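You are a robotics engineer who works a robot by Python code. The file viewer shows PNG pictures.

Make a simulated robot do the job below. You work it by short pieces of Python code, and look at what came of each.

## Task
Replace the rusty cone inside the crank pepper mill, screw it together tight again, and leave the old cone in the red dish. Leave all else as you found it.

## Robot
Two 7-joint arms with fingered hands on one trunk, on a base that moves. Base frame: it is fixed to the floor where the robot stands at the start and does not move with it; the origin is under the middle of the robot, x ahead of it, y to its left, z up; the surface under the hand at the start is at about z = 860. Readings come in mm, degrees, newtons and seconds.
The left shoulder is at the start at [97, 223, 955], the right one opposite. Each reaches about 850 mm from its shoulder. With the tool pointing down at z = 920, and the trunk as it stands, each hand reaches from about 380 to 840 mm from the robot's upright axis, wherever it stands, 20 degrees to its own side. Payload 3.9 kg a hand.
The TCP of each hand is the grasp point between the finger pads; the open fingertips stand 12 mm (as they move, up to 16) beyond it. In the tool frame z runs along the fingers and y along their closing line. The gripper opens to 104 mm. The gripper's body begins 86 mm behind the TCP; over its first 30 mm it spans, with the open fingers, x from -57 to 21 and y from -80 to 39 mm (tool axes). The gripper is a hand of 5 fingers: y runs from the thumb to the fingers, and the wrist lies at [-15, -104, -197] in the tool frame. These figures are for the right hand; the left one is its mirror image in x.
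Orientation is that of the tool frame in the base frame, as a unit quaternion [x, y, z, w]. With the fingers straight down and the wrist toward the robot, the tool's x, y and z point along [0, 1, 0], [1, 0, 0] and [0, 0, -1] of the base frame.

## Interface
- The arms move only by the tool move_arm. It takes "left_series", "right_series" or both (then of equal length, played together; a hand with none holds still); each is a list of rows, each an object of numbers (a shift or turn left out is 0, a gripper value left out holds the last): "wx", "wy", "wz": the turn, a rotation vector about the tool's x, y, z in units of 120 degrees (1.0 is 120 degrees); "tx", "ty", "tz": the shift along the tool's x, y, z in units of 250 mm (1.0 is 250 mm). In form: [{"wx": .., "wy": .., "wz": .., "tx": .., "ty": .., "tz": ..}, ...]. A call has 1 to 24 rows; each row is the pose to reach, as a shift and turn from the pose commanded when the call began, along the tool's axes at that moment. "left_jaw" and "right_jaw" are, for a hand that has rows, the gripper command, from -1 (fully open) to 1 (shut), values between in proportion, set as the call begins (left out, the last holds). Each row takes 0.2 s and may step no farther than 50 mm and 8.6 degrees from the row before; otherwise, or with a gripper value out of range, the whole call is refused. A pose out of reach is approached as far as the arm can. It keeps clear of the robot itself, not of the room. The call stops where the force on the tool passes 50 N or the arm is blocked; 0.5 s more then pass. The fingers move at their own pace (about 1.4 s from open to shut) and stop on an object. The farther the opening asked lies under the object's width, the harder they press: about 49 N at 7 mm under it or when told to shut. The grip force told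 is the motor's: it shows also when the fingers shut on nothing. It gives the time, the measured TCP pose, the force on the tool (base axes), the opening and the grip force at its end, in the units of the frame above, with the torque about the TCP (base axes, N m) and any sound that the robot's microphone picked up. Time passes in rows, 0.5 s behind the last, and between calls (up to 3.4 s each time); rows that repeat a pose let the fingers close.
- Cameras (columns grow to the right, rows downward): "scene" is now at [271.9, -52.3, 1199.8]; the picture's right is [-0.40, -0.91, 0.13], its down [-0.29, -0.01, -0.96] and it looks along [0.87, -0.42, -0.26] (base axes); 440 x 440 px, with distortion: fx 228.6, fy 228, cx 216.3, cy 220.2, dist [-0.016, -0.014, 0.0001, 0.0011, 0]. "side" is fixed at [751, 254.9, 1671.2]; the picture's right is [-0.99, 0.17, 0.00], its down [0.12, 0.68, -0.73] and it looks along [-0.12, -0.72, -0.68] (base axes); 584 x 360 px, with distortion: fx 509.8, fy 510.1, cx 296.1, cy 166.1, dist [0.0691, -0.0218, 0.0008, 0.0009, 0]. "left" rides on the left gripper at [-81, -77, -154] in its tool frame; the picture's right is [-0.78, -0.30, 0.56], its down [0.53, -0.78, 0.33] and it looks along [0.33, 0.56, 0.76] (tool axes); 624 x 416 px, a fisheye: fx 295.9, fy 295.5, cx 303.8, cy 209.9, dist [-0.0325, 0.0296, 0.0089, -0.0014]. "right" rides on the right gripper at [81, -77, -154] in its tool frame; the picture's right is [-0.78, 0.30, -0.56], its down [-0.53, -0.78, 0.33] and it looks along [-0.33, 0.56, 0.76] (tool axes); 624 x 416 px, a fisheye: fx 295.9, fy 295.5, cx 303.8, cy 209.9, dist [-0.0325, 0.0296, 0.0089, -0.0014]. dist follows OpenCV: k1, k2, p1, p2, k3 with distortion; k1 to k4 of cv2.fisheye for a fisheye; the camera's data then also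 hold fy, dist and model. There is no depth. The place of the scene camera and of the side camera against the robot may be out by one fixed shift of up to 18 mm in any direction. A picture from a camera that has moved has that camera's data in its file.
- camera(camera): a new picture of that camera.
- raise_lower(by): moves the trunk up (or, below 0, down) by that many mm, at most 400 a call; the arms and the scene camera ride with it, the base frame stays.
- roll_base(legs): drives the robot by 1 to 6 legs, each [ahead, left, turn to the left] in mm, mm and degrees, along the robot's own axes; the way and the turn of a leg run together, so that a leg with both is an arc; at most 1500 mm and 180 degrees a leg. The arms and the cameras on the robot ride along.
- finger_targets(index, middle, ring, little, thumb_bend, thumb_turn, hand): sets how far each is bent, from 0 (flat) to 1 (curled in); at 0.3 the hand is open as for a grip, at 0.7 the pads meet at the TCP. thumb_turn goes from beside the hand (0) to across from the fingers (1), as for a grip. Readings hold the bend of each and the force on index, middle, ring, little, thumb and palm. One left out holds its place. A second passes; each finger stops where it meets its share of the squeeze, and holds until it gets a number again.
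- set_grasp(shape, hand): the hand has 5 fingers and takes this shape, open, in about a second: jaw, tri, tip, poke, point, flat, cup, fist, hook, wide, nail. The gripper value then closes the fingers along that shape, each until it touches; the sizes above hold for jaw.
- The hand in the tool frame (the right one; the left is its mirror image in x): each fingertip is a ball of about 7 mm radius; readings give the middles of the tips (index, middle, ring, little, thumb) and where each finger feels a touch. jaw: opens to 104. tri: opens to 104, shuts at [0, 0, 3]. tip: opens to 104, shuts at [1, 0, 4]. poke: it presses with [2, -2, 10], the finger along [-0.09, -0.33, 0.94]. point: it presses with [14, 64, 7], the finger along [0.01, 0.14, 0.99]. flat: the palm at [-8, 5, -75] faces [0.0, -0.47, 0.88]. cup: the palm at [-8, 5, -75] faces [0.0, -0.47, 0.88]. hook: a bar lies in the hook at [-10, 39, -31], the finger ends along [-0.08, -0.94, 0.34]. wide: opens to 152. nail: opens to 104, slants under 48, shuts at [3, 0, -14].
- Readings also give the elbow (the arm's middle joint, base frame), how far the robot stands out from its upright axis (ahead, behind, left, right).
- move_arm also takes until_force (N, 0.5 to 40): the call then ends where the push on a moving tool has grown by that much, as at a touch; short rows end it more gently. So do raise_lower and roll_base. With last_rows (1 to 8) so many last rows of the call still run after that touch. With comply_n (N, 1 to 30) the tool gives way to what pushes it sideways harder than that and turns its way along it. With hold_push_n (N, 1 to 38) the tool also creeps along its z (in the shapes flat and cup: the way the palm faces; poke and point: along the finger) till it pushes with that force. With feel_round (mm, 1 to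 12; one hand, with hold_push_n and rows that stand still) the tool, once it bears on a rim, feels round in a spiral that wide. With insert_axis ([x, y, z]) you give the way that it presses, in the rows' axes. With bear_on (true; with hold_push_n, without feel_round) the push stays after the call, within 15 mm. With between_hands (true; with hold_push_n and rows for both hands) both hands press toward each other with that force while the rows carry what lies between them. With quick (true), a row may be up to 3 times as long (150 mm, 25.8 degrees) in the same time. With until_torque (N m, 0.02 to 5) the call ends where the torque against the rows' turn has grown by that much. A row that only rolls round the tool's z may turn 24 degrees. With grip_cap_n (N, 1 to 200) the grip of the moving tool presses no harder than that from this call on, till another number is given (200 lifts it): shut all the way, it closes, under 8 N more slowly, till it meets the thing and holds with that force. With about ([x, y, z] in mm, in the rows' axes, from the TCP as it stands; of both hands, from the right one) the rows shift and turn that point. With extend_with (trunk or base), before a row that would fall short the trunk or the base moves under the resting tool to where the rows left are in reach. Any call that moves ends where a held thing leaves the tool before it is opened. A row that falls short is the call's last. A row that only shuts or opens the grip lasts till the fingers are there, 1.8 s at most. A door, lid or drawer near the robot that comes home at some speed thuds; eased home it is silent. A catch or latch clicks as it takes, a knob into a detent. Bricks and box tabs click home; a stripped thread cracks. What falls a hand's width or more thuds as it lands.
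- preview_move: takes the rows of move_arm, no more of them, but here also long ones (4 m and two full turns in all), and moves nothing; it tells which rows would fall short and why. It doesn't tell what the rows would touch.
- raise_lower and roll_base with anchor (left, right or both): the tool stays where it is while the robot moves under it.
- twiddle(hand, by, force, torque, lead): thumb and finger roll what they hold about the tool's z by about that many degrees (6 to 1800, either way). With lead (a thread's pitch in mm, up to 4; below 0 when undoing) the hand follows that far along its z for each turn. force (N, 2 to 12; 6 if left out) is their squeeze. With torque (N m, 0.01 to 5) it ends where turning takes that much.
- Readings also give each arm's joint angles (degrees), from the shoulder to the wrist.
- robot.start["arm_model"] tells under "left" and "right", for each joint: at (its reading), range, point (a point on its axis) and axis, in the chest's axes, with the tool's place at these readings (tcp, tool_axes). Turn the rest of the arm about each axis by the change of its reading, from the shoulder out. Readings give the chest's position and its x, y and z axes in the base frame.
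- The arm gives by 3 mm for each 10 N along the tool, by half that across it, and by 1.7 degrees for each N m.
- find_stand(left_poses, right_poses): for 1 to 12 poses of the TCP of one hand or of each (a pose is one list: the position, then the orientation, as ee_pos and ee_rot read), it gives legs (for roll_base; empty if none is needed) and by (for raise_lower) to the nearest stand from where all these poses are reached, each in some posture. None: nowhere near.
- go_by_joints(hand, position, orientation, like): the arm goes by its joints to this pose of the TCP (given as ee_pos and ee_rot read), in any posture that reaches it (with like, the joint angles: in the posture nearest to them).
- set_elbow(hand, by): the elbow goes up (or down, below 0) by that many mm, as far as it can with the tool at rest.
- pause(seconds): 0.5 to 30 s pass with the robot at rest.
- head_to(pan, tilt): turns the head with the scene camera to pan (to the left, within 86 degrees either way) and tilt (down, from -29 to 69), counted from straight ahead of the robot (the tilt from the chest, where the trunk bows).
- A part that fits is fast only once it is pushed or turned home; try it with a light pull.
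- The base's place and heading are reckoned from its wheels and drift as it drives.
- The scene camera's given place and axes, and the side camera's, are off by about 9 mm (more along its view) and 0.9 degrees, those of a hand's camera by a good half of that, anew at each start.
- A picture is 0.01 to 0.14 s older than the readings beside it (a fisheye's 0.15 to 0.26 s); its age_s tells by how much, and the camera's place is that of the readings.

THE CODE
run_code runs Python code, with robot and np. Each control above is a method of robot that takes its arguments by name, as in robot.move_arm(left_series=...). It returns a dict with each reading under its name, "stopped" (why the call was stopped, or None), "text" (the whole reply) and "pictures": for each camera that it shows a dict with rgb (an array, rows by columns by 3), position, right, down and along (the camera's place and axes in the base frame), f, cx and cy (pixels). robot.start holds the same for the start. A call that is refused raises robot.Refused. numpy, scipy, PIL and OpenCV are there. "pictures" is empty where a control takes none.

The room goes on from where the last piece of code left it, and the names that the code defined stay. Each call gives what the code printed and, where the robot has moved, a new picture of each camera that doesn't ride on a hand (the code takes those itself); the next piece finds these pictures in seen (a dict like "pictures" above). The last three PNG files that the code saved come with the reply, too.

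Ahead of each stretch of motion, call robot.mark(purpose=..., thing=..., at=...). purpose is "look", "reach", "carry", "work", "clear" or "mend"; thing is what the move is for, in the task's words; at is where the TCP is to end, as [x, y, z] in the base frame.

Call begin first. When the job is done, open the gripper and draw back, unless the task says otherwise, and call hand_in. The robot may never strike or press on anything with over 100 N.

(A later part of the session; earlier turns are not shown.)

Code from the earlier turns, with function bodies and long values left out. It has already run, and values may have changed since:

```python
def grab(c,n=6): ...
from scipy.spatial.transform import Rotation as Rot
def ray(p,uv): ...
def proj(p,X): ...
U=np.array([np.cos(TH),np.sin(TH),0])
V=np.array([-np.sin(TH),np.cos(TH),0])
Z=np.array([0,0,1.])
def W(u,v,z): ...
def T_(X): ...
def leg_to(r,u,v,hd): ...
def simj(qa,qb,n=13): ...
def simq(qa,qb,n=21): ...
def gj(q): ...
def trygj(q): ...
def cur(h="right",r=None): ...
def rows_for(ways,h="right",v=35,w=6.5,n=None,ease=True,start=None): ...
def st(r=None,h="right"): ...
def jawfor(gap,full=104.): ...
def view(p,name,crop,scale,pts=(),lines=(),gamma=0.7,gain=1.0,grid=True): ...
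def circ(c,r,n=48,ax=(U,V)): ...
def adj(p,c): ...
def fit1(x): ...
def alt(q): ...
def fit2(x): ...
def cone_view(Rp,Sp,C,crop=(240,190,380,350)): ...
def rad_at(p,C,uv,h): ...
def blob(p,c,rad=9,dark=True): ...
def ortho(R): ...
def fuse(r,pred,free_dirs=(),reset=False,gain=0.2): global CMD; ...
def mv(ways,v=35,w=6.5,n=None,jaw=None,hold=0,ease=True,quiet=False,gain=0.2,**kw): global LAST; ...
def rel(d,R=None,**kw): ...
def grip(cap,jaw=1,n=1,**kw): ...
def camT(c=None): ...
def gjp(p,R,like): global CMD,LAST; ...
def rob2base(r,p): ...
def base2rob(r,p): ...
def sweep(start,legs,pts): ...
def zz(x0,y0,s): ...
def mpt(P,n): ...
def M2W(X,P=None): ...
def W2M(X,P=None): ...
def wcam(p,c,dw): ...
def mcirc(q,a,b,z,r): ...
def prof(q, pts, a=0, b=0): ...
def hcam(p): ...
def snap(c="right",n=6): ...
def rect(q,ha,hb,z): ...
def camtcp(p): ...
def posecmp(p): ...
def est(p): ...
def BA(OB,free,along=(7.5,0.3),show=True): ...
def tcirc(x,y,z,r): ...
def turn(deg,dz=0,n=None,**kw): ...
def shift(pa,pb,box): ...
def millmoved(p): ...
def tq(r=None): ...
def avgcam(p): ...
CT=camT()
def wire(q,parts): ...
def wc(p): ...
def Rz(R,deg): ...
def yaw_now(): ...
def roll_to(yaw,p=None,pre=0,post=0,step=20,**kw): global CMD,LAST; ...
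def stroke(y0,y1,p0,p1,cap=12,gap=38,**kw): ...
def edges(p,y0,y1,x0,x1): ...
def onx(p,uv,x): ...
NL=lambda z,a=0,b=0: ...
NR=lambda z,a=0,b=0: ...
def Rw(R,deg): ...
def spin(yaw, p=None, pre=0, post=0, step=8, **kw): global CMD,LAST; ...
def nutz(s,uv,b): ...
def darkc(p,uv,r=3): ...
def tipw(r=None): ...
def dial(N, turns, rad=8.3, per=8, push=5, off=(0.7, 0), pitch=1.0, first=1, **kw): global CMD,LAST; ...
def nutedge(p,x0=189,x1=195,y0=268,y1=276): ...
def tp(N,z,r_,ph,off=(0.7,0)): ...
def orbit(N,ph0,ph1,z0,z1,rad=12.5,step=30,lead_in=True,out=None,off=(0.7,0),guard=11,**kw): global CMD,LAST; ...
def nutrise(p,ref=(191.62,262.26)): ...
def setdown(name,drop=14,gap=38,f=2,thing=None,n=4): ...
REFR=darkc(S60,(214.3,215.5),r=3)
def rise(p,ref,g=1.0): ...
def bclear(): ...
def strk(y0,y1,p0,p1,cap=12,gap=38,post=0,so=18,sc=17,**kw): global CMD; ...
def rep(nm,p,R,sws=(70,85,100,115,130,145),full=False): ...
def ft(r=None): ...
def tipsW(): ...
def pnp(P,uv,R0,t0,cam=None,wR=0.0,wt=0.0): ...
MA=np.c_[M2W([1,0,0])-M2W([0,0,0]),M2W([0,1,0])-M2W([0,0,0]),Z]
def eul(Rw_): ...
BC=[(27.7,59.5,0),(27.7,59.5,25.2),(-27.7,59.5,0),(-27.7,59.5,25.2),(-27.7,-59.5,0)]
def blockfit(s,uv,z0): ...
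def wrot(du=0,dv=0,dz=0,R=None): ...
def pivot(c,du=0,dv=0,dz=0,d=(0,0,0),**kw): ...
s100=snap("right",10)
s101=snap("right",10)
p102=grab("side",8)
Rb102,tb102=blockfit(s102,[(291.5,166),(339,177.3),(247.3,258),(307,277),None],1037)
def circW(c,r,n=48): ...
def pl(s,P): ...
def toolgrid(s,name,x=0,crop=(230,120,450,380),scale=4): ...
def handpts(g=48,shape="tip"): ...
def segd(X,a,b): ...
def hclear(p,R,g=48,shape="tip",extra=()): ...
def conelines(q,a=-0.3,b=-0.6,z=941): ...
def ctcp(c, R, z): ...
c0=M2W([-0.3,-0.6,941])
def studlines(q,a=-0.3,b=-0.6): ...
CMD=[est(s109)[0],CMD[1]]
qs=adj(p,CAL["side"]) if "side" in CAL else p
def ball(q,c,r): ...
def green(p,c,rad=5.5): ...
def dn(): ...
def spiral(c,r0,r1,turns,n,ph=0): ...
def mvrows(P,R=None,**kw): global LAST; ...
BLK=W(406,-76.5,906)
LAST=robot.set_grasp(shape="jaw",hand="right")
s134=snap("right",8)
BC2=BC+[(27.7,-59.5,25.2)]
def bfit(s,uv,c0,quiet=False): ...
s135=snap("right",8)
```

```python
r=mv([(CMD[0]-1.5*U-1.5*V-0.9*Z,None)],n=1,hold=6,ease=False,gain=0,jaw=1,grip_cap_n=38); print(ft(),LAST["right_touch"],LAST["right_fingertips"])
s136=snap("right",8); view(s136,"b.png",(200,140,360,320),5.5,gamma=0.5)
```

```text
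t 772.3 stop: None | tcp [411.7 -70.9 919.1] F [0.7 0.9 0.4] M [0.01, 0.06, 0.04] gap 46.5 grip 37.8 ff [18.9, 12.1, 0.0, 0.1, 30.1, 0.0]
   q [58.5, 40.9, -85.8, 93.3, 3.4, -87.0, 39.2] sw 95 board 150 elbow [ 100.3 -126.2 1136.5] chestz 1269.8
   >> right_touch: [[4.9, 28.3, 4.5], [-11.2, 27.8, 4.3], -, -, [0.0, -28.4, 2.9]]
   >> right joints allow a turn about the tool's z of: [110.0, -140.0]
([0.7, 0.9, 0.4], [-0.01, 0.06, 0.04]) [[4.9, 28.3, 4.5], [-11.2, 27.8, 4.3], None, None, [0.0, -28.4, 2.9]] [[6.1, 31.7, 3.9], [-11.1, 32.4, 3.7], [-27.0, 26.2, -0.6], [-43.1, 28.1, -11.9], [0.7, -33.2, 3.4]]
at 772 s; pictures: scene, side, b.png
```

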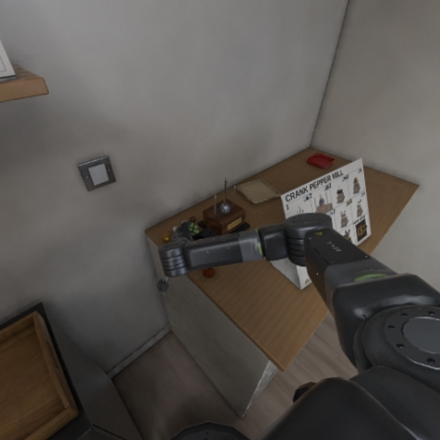

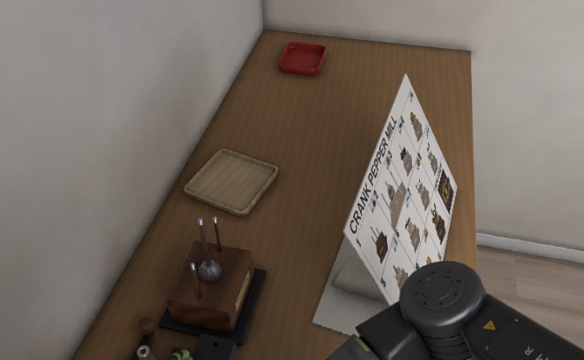

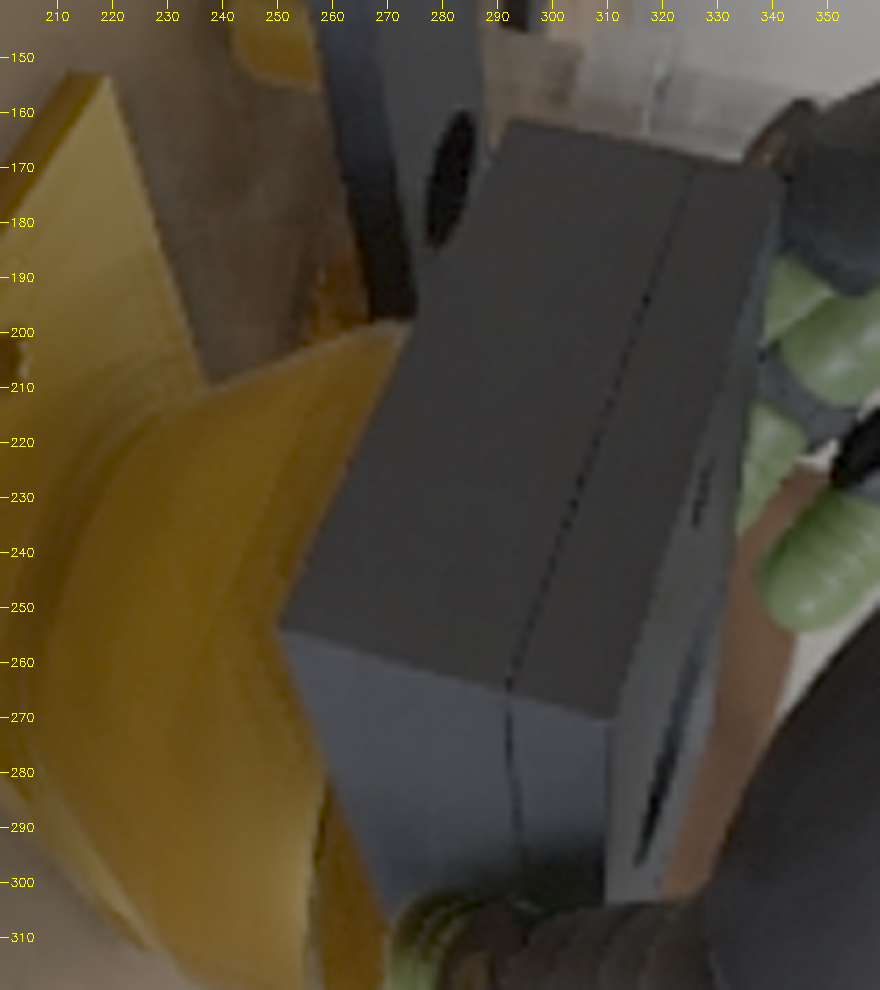

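```python
Rb,tb=bfit(s136,[(292.5,160.7),(341.7,171.3),(249.7,253.3),(310.3,270.7),None,None],BLK)
offs=-(CMD[1]@tb)   # tcp relative to block origin, world
print(offs@np.c_[U,V,Z])
robot.mark(purpose="carry",thing="ring block of the pepper mill",at=(c0+offs).tolist())
p0=CMD[0].copy(); top=c0+offs+Z*(1098-941)
r=mv([(p0+Z*30,None),(W(420,-85,1050),None),(top+V*80-U*22+Z*2,None),(top+V*22-U*4+Z*6,None),(top,None)],v=28,gain=0.3); print(ft())
s137=snap("right",8); view(s137,"b.png",(140,130,360,330),4.5,gamma=0.5); print(W2M(est(s137)[0]),W2M(CMD[0]))
```

```text
err 0.2 origin T [408.1 -74.6 905.2] M [-51.7 164.2 905.2] rot [ 0.7  0.2 -1.5]
  tips in block [[35.0, 5.8, 6.5], [35.9, -4.0, 20.5], [-29.9, 1.3, 11.0]] tcp [ 3.3  4.6 13.6]
[ 3.4  4.4 13.7]
t 776.0 stop: None | tcp [ 465.8 -234.4 1112.5] F [-0.5  0.2 -5.8] M [0.05, -0.02, 0.03] gap 38.7 grip 38.0 ff [20.8, 14.2, 0.0, 0.1, 35.0, 0.0]
   q [76.2, 54.5, -74.5, 84.7, 22.4, -72.9, 10.4] sw 98 board 135 elbow [  67.3 -185.7 1229.3] chestz 1270.7
   >> right_touch: [[7.4, 27.2, 3.3], [-9.7, 27.1, 5.4], -, -, [0.9, -29.6, 3.0]]
   >> right joints allow a turn about the tool's z of: [120.0, -90.0]
([-0.5, 0.2, -5.8], [0.05, 0.0, 0.03])
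[   3.3    4.1 1111.9] [   3.4    3.9 1112.3]
at 776 s; pictures: scene, side, b.png
```

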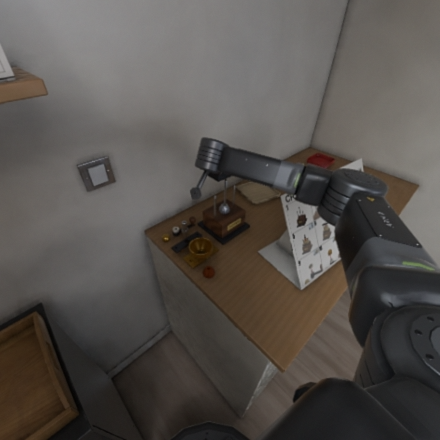

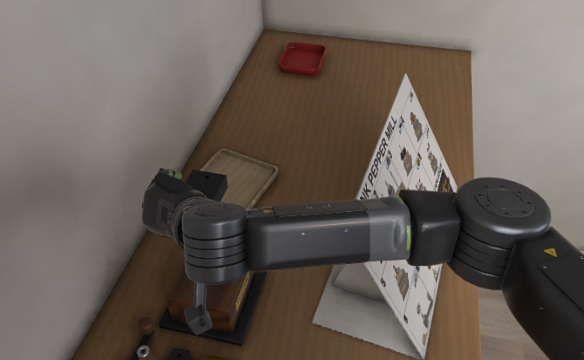

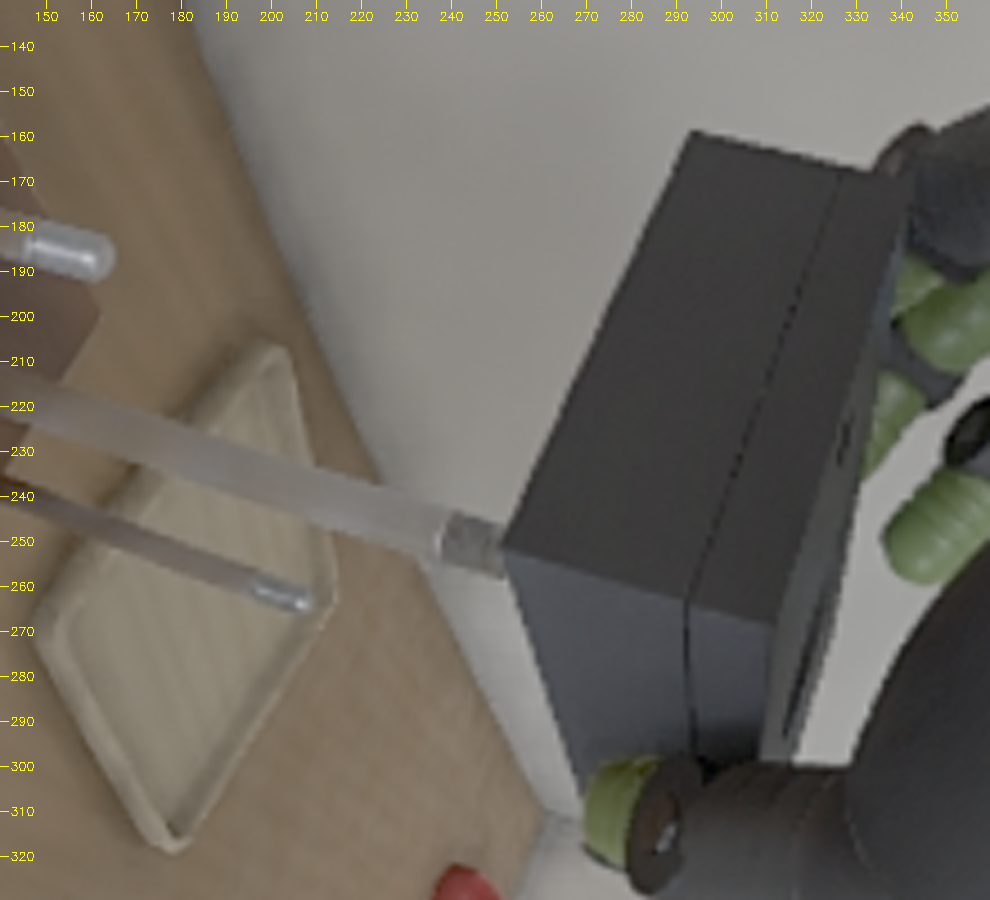

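```python
Rb,tb=bfit(s137,[(293.7,158.3),(342.5,170),(251,251),(311.3,268.7),None,None],M2W([0,0,1098]))
def align_block(s,Rb,tb,z,tgt=(-0.6,1.2),rot=(-0.2,-0.5,-1.3),**kw):
    p_,R_=est(s); o=p_+R_@tb; e=eul(R_@Rb); de=np.array(rot)-e; d=W2M(M2W([tgt[0],tgt[1],z]))-W2M(o); print("rot fix",de,"shift",d)
    Q=Rot.from_rotvec(np.radians(MA@de)).as_matrix(); pn=o+Q@(p_-o)+MA@d
    return CMD[0]+(pn-p_),Q@CMD[1]
pn,Rn=align_block(s137,Rb,tb,1035.5)
r=mv([(pn+Z*45,Rn),(pn,Rn)],n=8,gain=0,until_force=4,hold=1); print(ft())
s138=snap("right",10); view(s138,"b.png",(190,140,360,320),5.5,gamma=0.5); print(W2M(est(s138)[0]),W2M(CMD[0]))
p138=grab("side",8); view(p138,"c.png",(165,185,255,265),10,gamma=0.5)
```

```text
err 0.2 origin T [ 463.5 -238.2 1097. ] M [   1.7   -0.  1097. ] rot [ 1.8 -0.1 -0.9]
  tips in block [[32.3, 5.1, 7.1], [32.6, -4.9, 20.2], [-31.6, 1.6, 12.3]] tcp [ 1.5  4.6 14.8]
rot fix [-2.  -0.4 -0.4] shift [ -2.3   1.2 -61.5]
t 778.9 stop: None | tcp [ 462.1 -231.8 1050.1] F [ 1.   0.4 -5.9] M [0.01, -0.05, -0.01] gap 38.7 grip 38.2 ff [20.8, 14.2, 0.1, 0.0, 35.0, 0.0]
   q [70.6, 53.1, -77.9, 83.5, 15.1, -70.5, 18.3] sw 95 board 112 elbow [  72.4 -176.7 1203.5] chestz 1270.4
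   >> right_touch: [[7.0, 27.2, 3.7], [-10.8, 27.0, 4.9], -, -, [1.5, -28.9, 3.0]]
   >> right joints allow a turn about the tool's z of: [110.0, -90.0]
([1.0, 0.4, -5.9], [0.03, -0.04, -0.01])
[   0.4    6.9 1049.8] [   1.     5.6 1050.7]
at 779 s; pictures: scene, side, b.png, c.png
```

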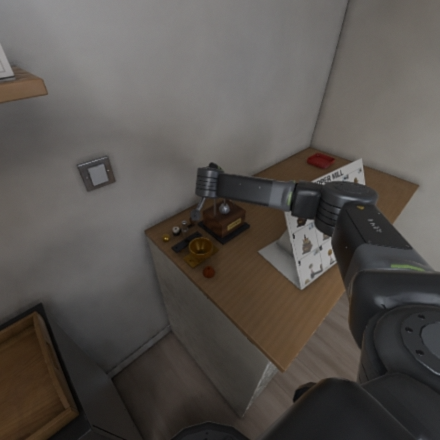

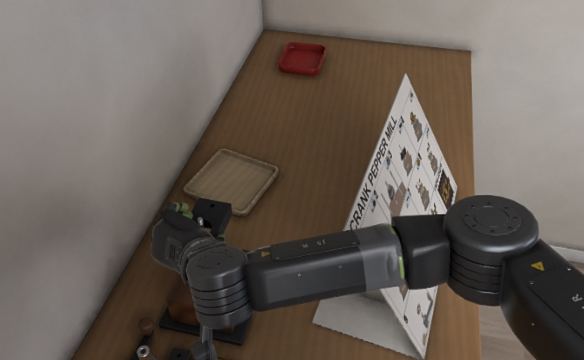

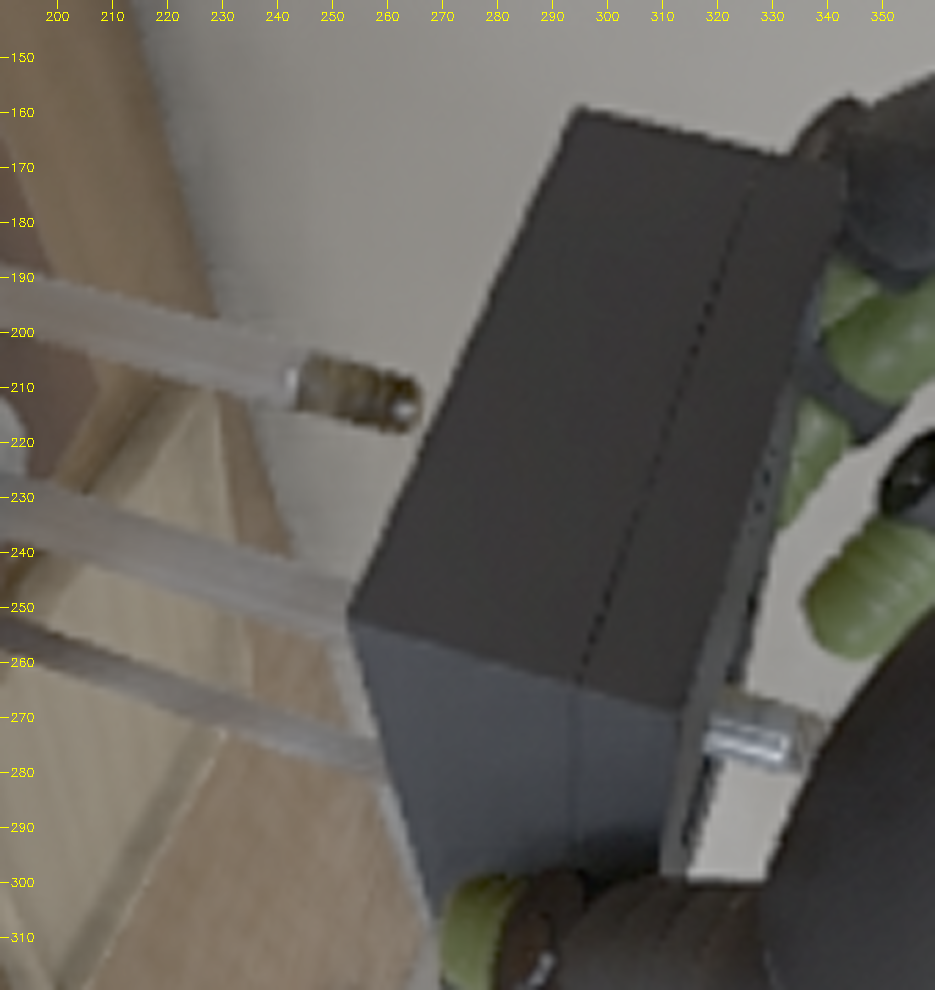

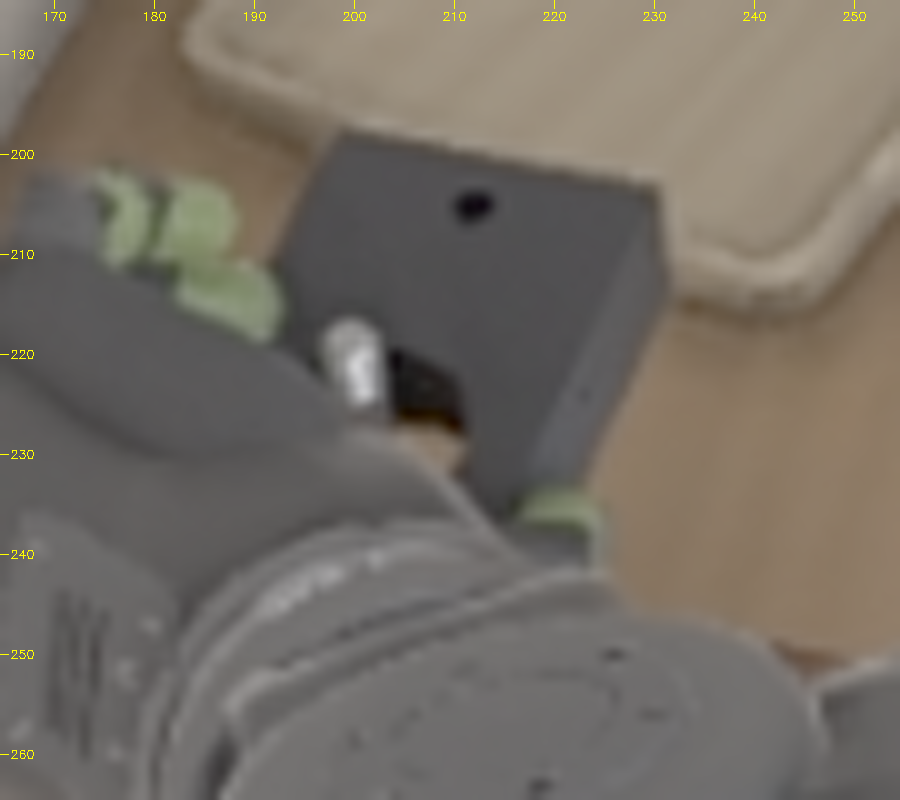

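```python
def studs_in(Rb,tb,uvL,uvR):
    o=(np.array(CT["position"])-tb)@Rb
    out=[]
    for uv,b in ((uvL,47.8),(uvR,-47.8)):
        d=ray(CT,uv)@Rb; X=o+d*(b-o[1])/d[1]; out.append((X.round(1).tolist(),round(d[0]/-d[1],2)))
    return out
Rb,tb=bfit(s138,[(294.5,158.8),(343.3,170.5),(252.5,251),(313,269),None,None],M2W([0,0,1036]))
print(studs_in(Rb,tb,(264,213.5),(255,277.3)))
print("ref s102",studs_in(Rb102,tb102,(258,220.3),(250,286.5)))
R1,t1=bfit(s101,[(290.5,165.3),(338.5,177),(245.3,255.3),(305,274.5),None,None],M2W([0,0,1022])); print("ref s101",studs_in(R1,t1,(258,217.7),(250,285)))
R1,t1=bfit(s100,[(291.3,166.1),(339.5,177.3),(246.3,257.3),(306,276.5),None,None],M2W([0,0,1011])); print("ref s100",studs_in(R1,t1,(258,218.3),(250,282.5)))
print(darkc(p138,(212,205),3),darkc(p102,(211.2,204.2),3),REFR,millmoved(p138))
print(proj(qs,M2W([1,-47.8,1060]))-proj(qs,M2W([0,-47.8,1060])),proj(qs,M2W([0,-46.8,1060]))-proj(qs,M2W([0,-47.8,1060])),proj(qs,M2W([0,-47.8,1060.7]))-proj(qs,M2W([0,-47.8,1034.8])))
```

```text
err 0.2 origin T [ 460.5 -236.1 1034.8] M [  -1.2    2.1 1034.8] rot [ 0.4 -0.2 -1.7]
  tips in block [[32.3, 5.5, 7.3], [32.6, -4.4, 20.5], [-31.6, 1.8, 12.3]] tcp [ 1.5  4.9 14.9]
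[([-1.4, 47.8, -6.0], np.float64(0.64)), ([0.9, -47.8, -22.5], np.float64(0.36))]
ref s102 [([-1.7, 47.8, -7.1], np.float64(0.61)), ([-3.6, -47.8, -23.6], np.float64(0.33))]
err 0.2 origin T [ 461.9 -236.4 1021.4] M [   0.2    1.8 1021.4] rot [-0.1 -1.  -1. ]
  tips in block [[32.4, 7.5, 9.5], [33.5, -2.6, 22.0], [-30.8, 3.2, 13.1]] tcp [ 5.8  6.9 16.2]
ref s101 [([-0.8, 47.8, -6.8], np.float64(0.65)), ([-0.6, -47.8, -23.5], np.float64(0.36))]
err 0.3 origin T [ 461.2 -237.5 1011.5] M [  -0.6    0.7 1011.5] rot [ 0.2 -1.5 -1.4]
  tips in block [[32.2, 7.2, 8.3], [33.2, -3.1, 20.7], [-31.1, 3.7, 11.9]] tcp [ 5.6  6.9 15.1]
ref s100 [([-0.6, 47.8, -7.5], np.float64(0.63)), ([0.7, -47.8, -26.2], np.float64(0.35))]
mill shift px ([0.3400000035762787, -0.3199999928474426], 0.945) ([-0.41999998688697815, -0.27000001072883606], 0.969)
[211.9 205.2] [211.3 204.2] [213.8 215.5] None
[-0.6 -0.1] [-0.2  0.4] [ -1.7 -10.7]
at 779 s; pictures: none, as the robot has not moved
```

```python
r=pivot(M2W([0,0,1040]),du=-0.3,dz=0.4,d=(0,-0.3,-20),n=10,ease=False,until_force=3); print(ft())
s139=snap("right",8); view(s139,"b.png",(190,140,360,320),5.5,gamma=0.5); print(W2M(est(s139)[0]),W2M(CMD[0]))
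p139=grab("side",8); view(p139,"c.png",(165,185,255,265),10,gamma=0.5)
```

```text
t 781.4 stop: stopped in row 10 (right hand): the force on the tool changed by as much as was asked; the commanded pose now lies on the row's line, as far along as the tool got | tcp [ 463.2 -230.7 1033.8] F [-0.2 -2.  -2.7] M [-0.03, -0.01, -0.05] gap 38.7 grip 38.1 ff [20.9, 14.9, 0.0, 0.0, 35.7, 0.1]
   q [68.7, 52.7, -78.1, 82.8, 13.2, -69.0, 19.9] sw 94 board 107 elbow [  69.6 -175.4 1195.8] chestz 1270.4
   >> right_touch: [[7.5, 27.1, 4.5], [-9.7, 27.5, 5.1], -, -, [-0.6, -29.2, 3.1]]
   >> right joints allow a turn about the tool's z of: [110.0, -90.0]
   >> stopped in row 10 (right hand): the force on the tool changed by as much as was asked; the commanded pose now lies on the row's line, as far along as the tool got
([-0.2, -2.0, -2.7], [-0.02, -0.02, -0.05])
[   1.7    7.3 1033.5] [   1.     5.4 1034.5]
at 781 s; pictures: scene, side, b.png, c.png
```

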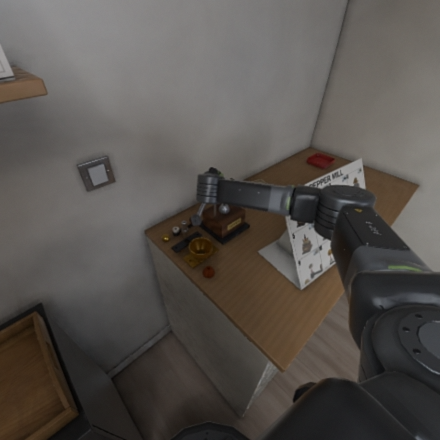

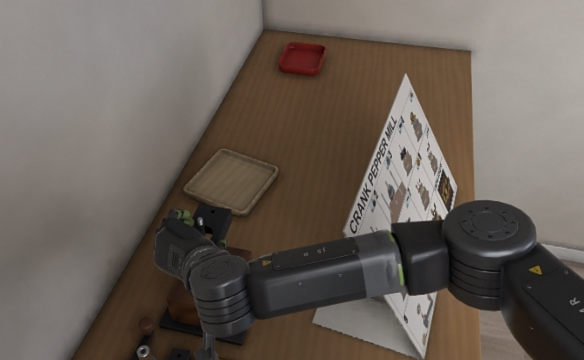

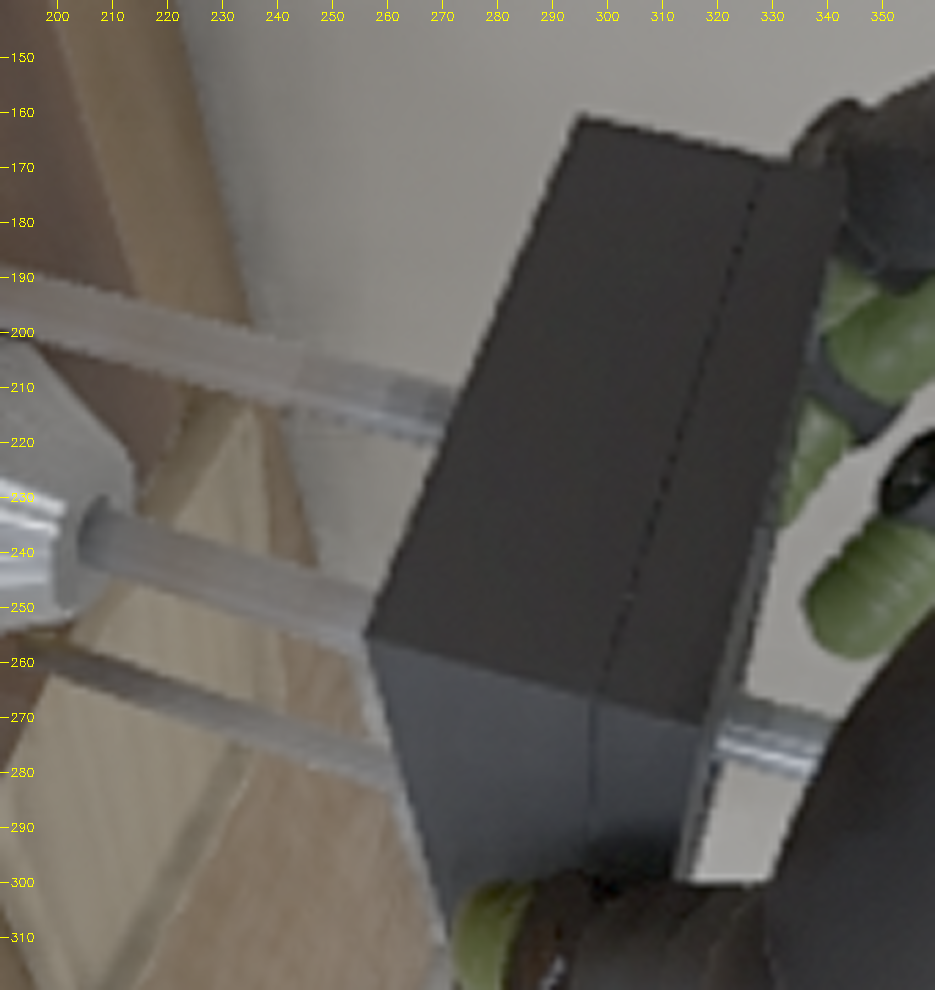

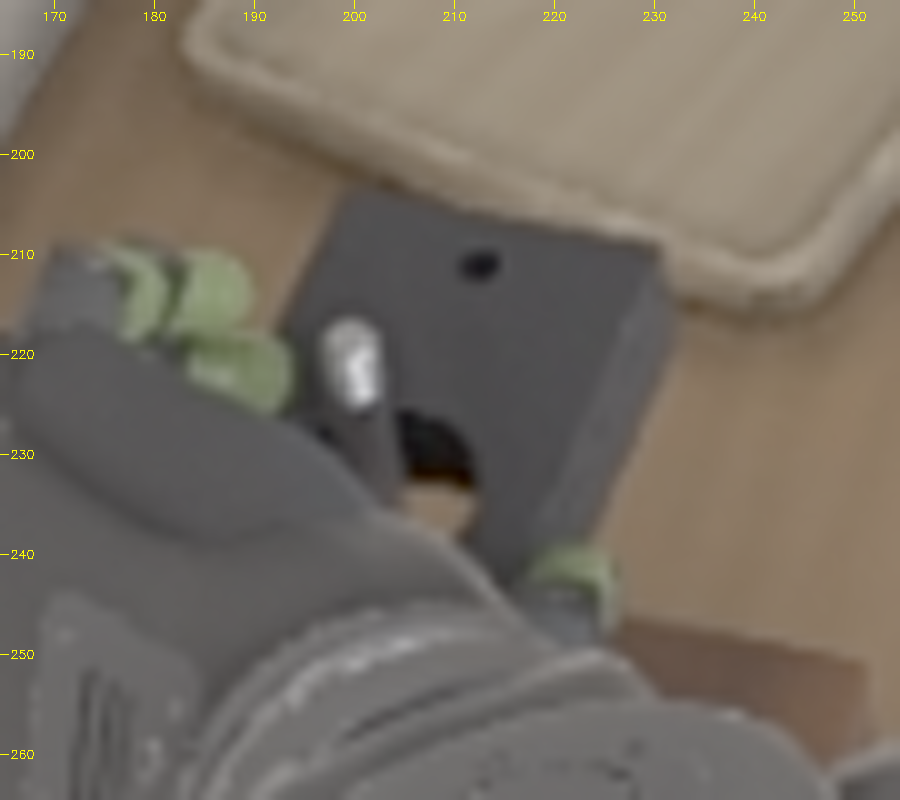

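```python
Rb,tb=bfit(s139,[(295,160),(343.3,170.8),(255.7,255),(316.8,271.5),None,None],M2W([0,0,1020]))
e=eul(est(s139)[1]@Rb); de=np.clip(np.array([-0.3,-0.2,0])-e,-2,2)
p0=CMD[0].copy(); Rn=wrot(du=de[0]*0.7,dv=de[1]*0.7,dz=-0.3)
r=mv([(p0-1.8*V-Z*4,Rn),(p0-1.8*V-Z*44,Rn)],n=10,ease=False,gain=0,until_force=5); print(ft())
s140=snap("right",8); view(s140,"b.png",(190,140,360,320),5.5,gamma=0.5); print(W2M(est(s140)[0]),W2M(CMD[0]))
```

```text
err 0.3 origin T [ 462.2 -236.4 1019.6] M [   0.5    1.8 1019.6] rot [ 0.2  0.9 -0.2]
  tips in block [[31.9, 5.5, 7.1], [32.8, -3.0, 20.0], [-31.8, 2.9, 11.3]] tcp [ 0.9  5.5 13.9]
t 782.6 stop: stopped in row 3 (right hand): the force on the tool changed by as much as was asked; the commanded pose now lies on the row's line, as far along as the tool got | tcp [ 463.  -231.  1033.9] F [ 0.6 -0.1 -2.3] M [0.0, -0.06, 0.0] gap 38.7 grip 38.2 ff [21.2, 15.7, 0.1, 0.1, 36.2, 0.0]
   q [68.3, 52.9, -77.9, 83.0, 12.3, -68.8, 20.5] sw 94 board 107 elbow [  68.5 -176.3 1194.8] chestz 1270.5
   >> right_touch: [[6.9, 27.4, 3.9], [-10.0, 28.1, 4.8], -, -, [0.5, -29.1, 3.0]]
   >> right joints allow a turn about the tool's z of: [110.0, -90.0]
   >> stopped in row 3 (right hand): the force on the tool changed by as much as was asked; the commanded pose now lies on the row's line, as far along as the tool got
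([0.6, -0.1, -2.3], [0.02, -0.06, 0.0])
[   1.1    7.2 1034.4] [   1.3    7.4 1034.4]
at 783 s; pictures: scene, side, b.png
```

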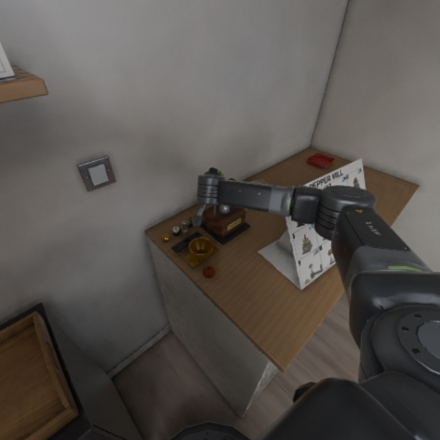

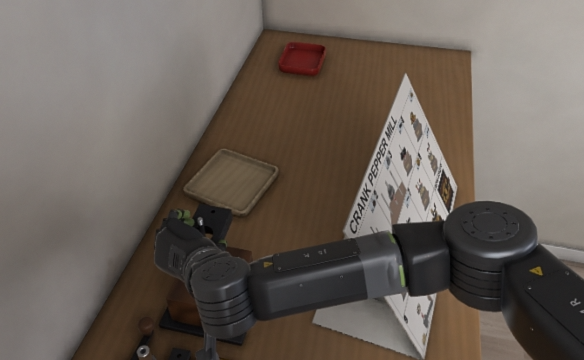

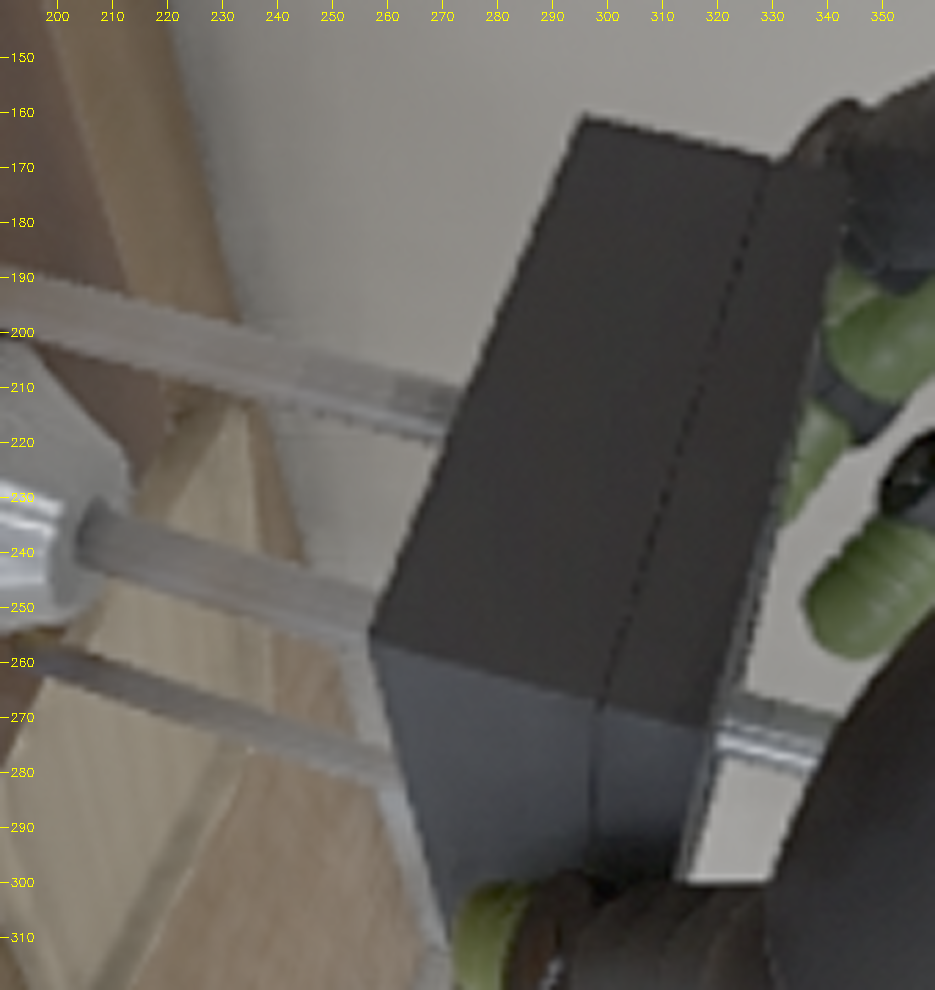

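```python
Rb,tb=bfit(s140,[(295.7,160),(344,171),(256.3,254.7),(317.5,271.7),None,None],M2W([0,0,1020]))
def linec(s,x,y0,y1):
    a=np.asarray(s["rgb"]).astype(float).mean(2); col=a[y0:y1+1,x-1:x+2].mean(1); return np.round(col).astype(int).tolist()
print(linec(s140,232,194,216)); print(linec(s140,250,268,284))
print(studs_in(Rb,tb,(262,213.7),(255,277.2)))
p140=grab("side",10); print(darkc(p140,(212.5,211),3))
view(s140,"a.png",(220,185,300,295),9,gamma=0.5); view(s100,"b.png",(215,190,295,300),9,gamma=0.5); view(s101,"c.png",(215,190,295,300),9,gamma=0.5)
```

```text
err 0.3 origin T [ 461.6 -236.3 1020.3] M [  -0.1    1.9 1020.3] rot [ 0.3  0.3 -0.4]
  tips in block [[32.1, 5.5, 7.2], [32.0, -4.2, 20.5], [-31.6, 2.7, 11.5]] tcp [ 1.1  5.4 14.1]
[33, 31, 30, 29, 35, 50, 59, 55, 54, 53, 53, 52, 52, 57, 57, 55, 50, 41, 33, 33, 40, 47, 52]
[50, 50, 50, 51, 53, 54, 52, 53, 56, 58, 60, 66, 67, 57, 53, 53, 53]
[([-0.9, 47.8, -8.2], np.float64(0.62)), ([0.6, -47.8, -23.0], np.float64(0.35))]
[212.6 211.1]
at 783 s; pictures: a.png, b.png, c.png
```

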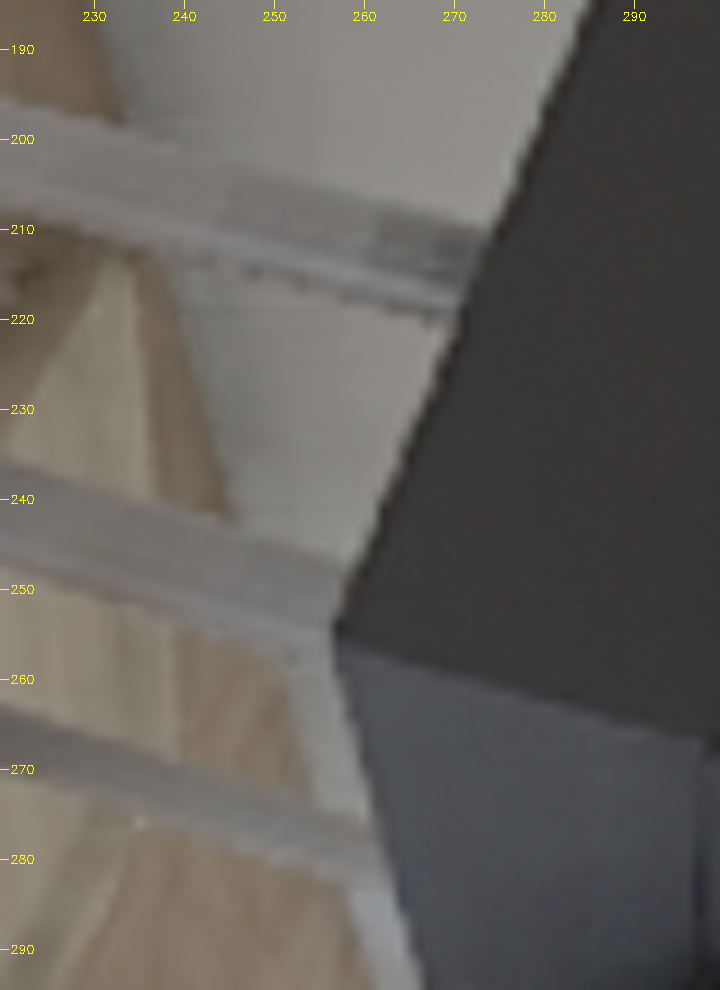

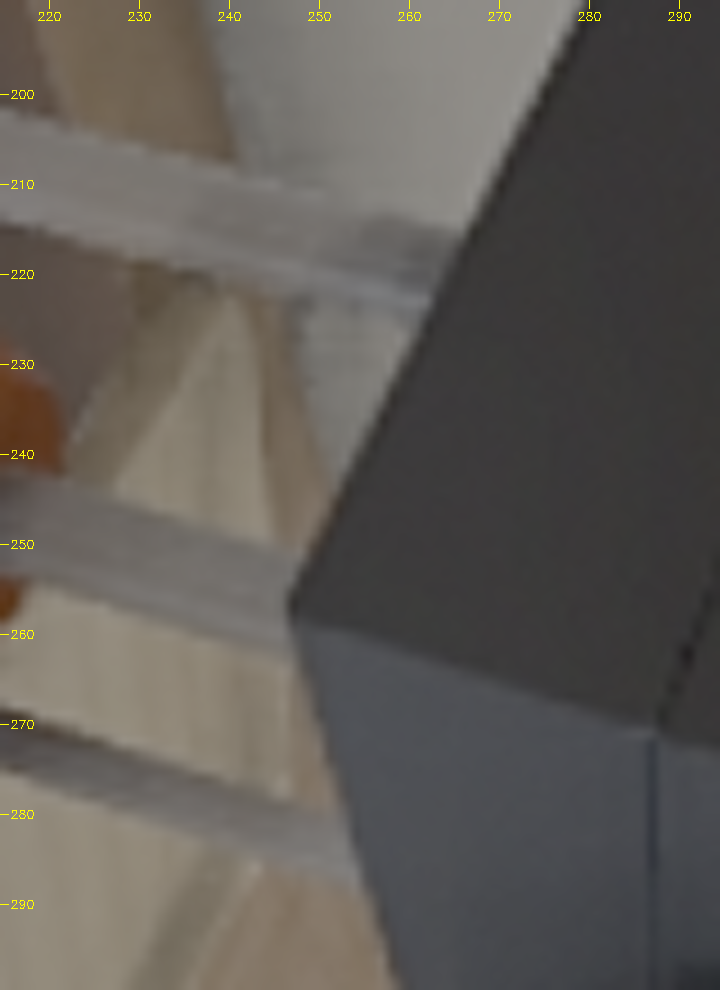

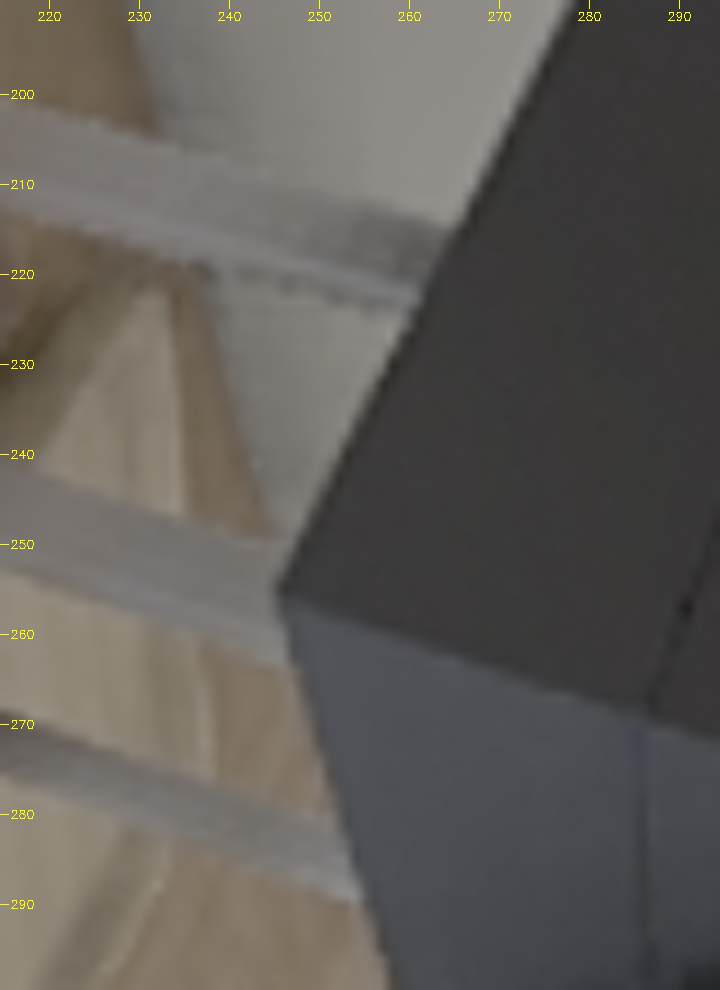

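```python
p0=CMD[0].copy()
P=[p0-V*x-U*y for x,y in ((0.7,0.1),(1.4,0.3),(2.1,0.4),(2.7,0.5),(2.7,0.5),(2.2,0.4),(1.8,0.3))]
r=mvrows(P,hold_push_n=3,insert_axis=dn()); print(ft())
s141=snap("right",6); print(W2M(est(s141)[0]),W2M(CMD[0])); p141=grab("side",8); print(darkc(p141,(212.7,212),3)); view(p141,"c.png",(165,185,255,265),10,gamma=0.5)
```

```text
t 784.1 stop: None | tcp [ 462.5 -233.2 1031.6] F [-0.2  3.4 -4.6] M [0.07, -0.02, 0.01] gap 38.8 grip 38.3 ff [21.4, 14.7, 0.1, 0.0, 35.9, 0.0]
   q [67.9, 53.0, -77.9, 82.6, 12.1, -68.2, 20.8] sw 94 board 105 elbow [  67.5 -173.9 1194.2] chestz 1270.5
   >> right_touch: [[6.9, 27.0, 3.9], [-9.8, 27.2, 5.1], -, -, [2.2, -29.1, 2.8]]
   >> right joints allow a turn about the tool's z of: [110.0, -100.0]
([-0.2, 3.4, -4.6], [0.07, 0.01, 0.01])
[   0.5    5.1 1030.8] [   1.     5.6 1032.3]
[214.2 212.7]
at 784 s; pictures: scene, side, c.png
```

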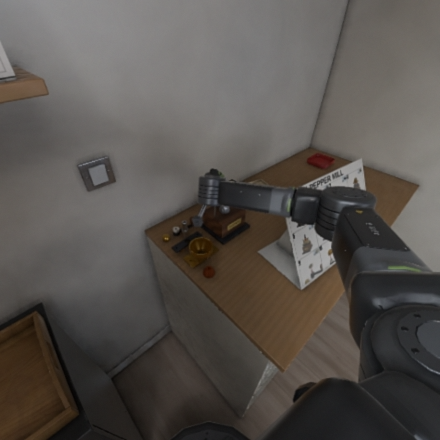

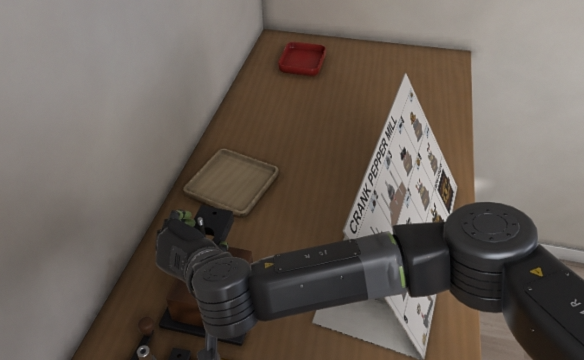

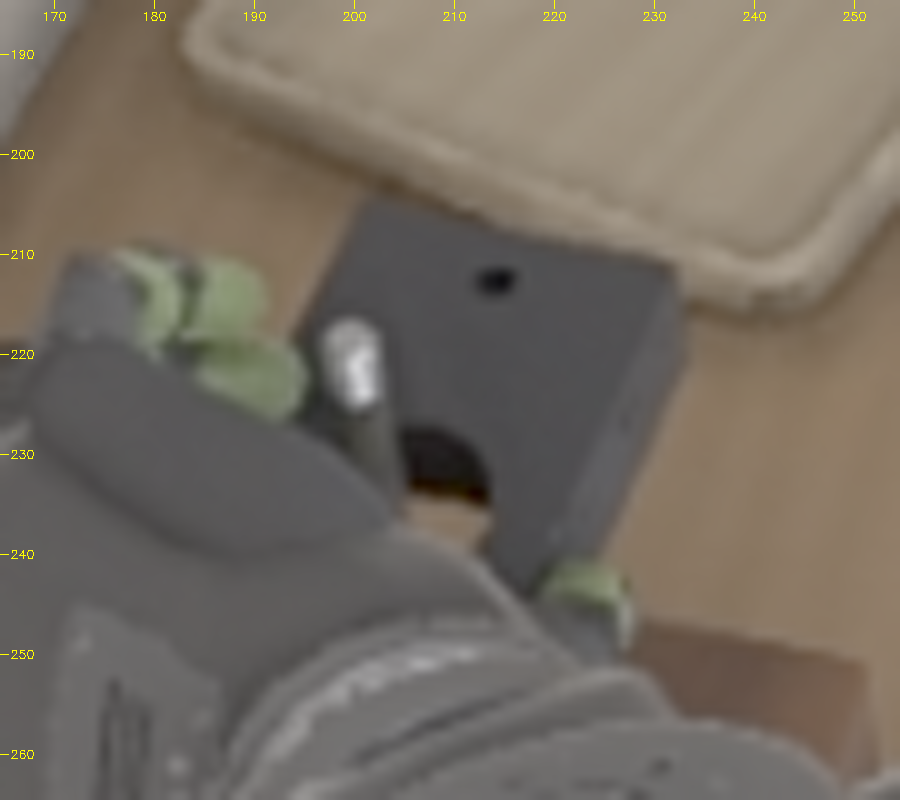

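```python
p0=CMD[0].copy()
r=mv([(p0+0.6*V-Z*4,None),(p0+0.6*V-Z*56,wrot(du=-0.5))],n=12,ease=False,gain=0,until_force=5.5); print(ft(),LAST["right_touch"])
s142=snap("right",8); view(s142,"b.png",(190,140,360,320),5.5,gamma=0.5); print(W2M(est(s142)[0]),W2M(CMD[0]))
```

```text
t 787.7 stop: None | tcp [ 464.  -233.6  973.2] F [-1.4  2.2 -6.3] M [0.03, -0.03, 0.01] gap 38.7 grip 37.6 ff [21.0, 14.7, 0.0, 0.0, 36.3, 0.1]
   q [62.4, 50.1, -78.6, 77.5, 6.4, -64.5, 26.5] sw 92 board 100 elbow [  71.  -168.2 1170.1] chestz 1270.5
   >> right_touch: [[8.1, 26.6, 4.1], [-10.7, 27.2, 3.6], -, -, [2.1, -28.6, 2.7]]
   >> right joints allow a turn about the tool's z of: [90.0, -90.0]
([-1.4, 2.2, -6.3], [0.04, -0.02, 0.01]) [[8.1, 26.6, 4.1], [-10.7, 27.2, 3.6], None, None, [2.1, -28.6, 2.7]]
[  1.5   5.1 973.1] [  1.    6.2 976.3]
at 788 s; pictures: scene, side, b.png
```

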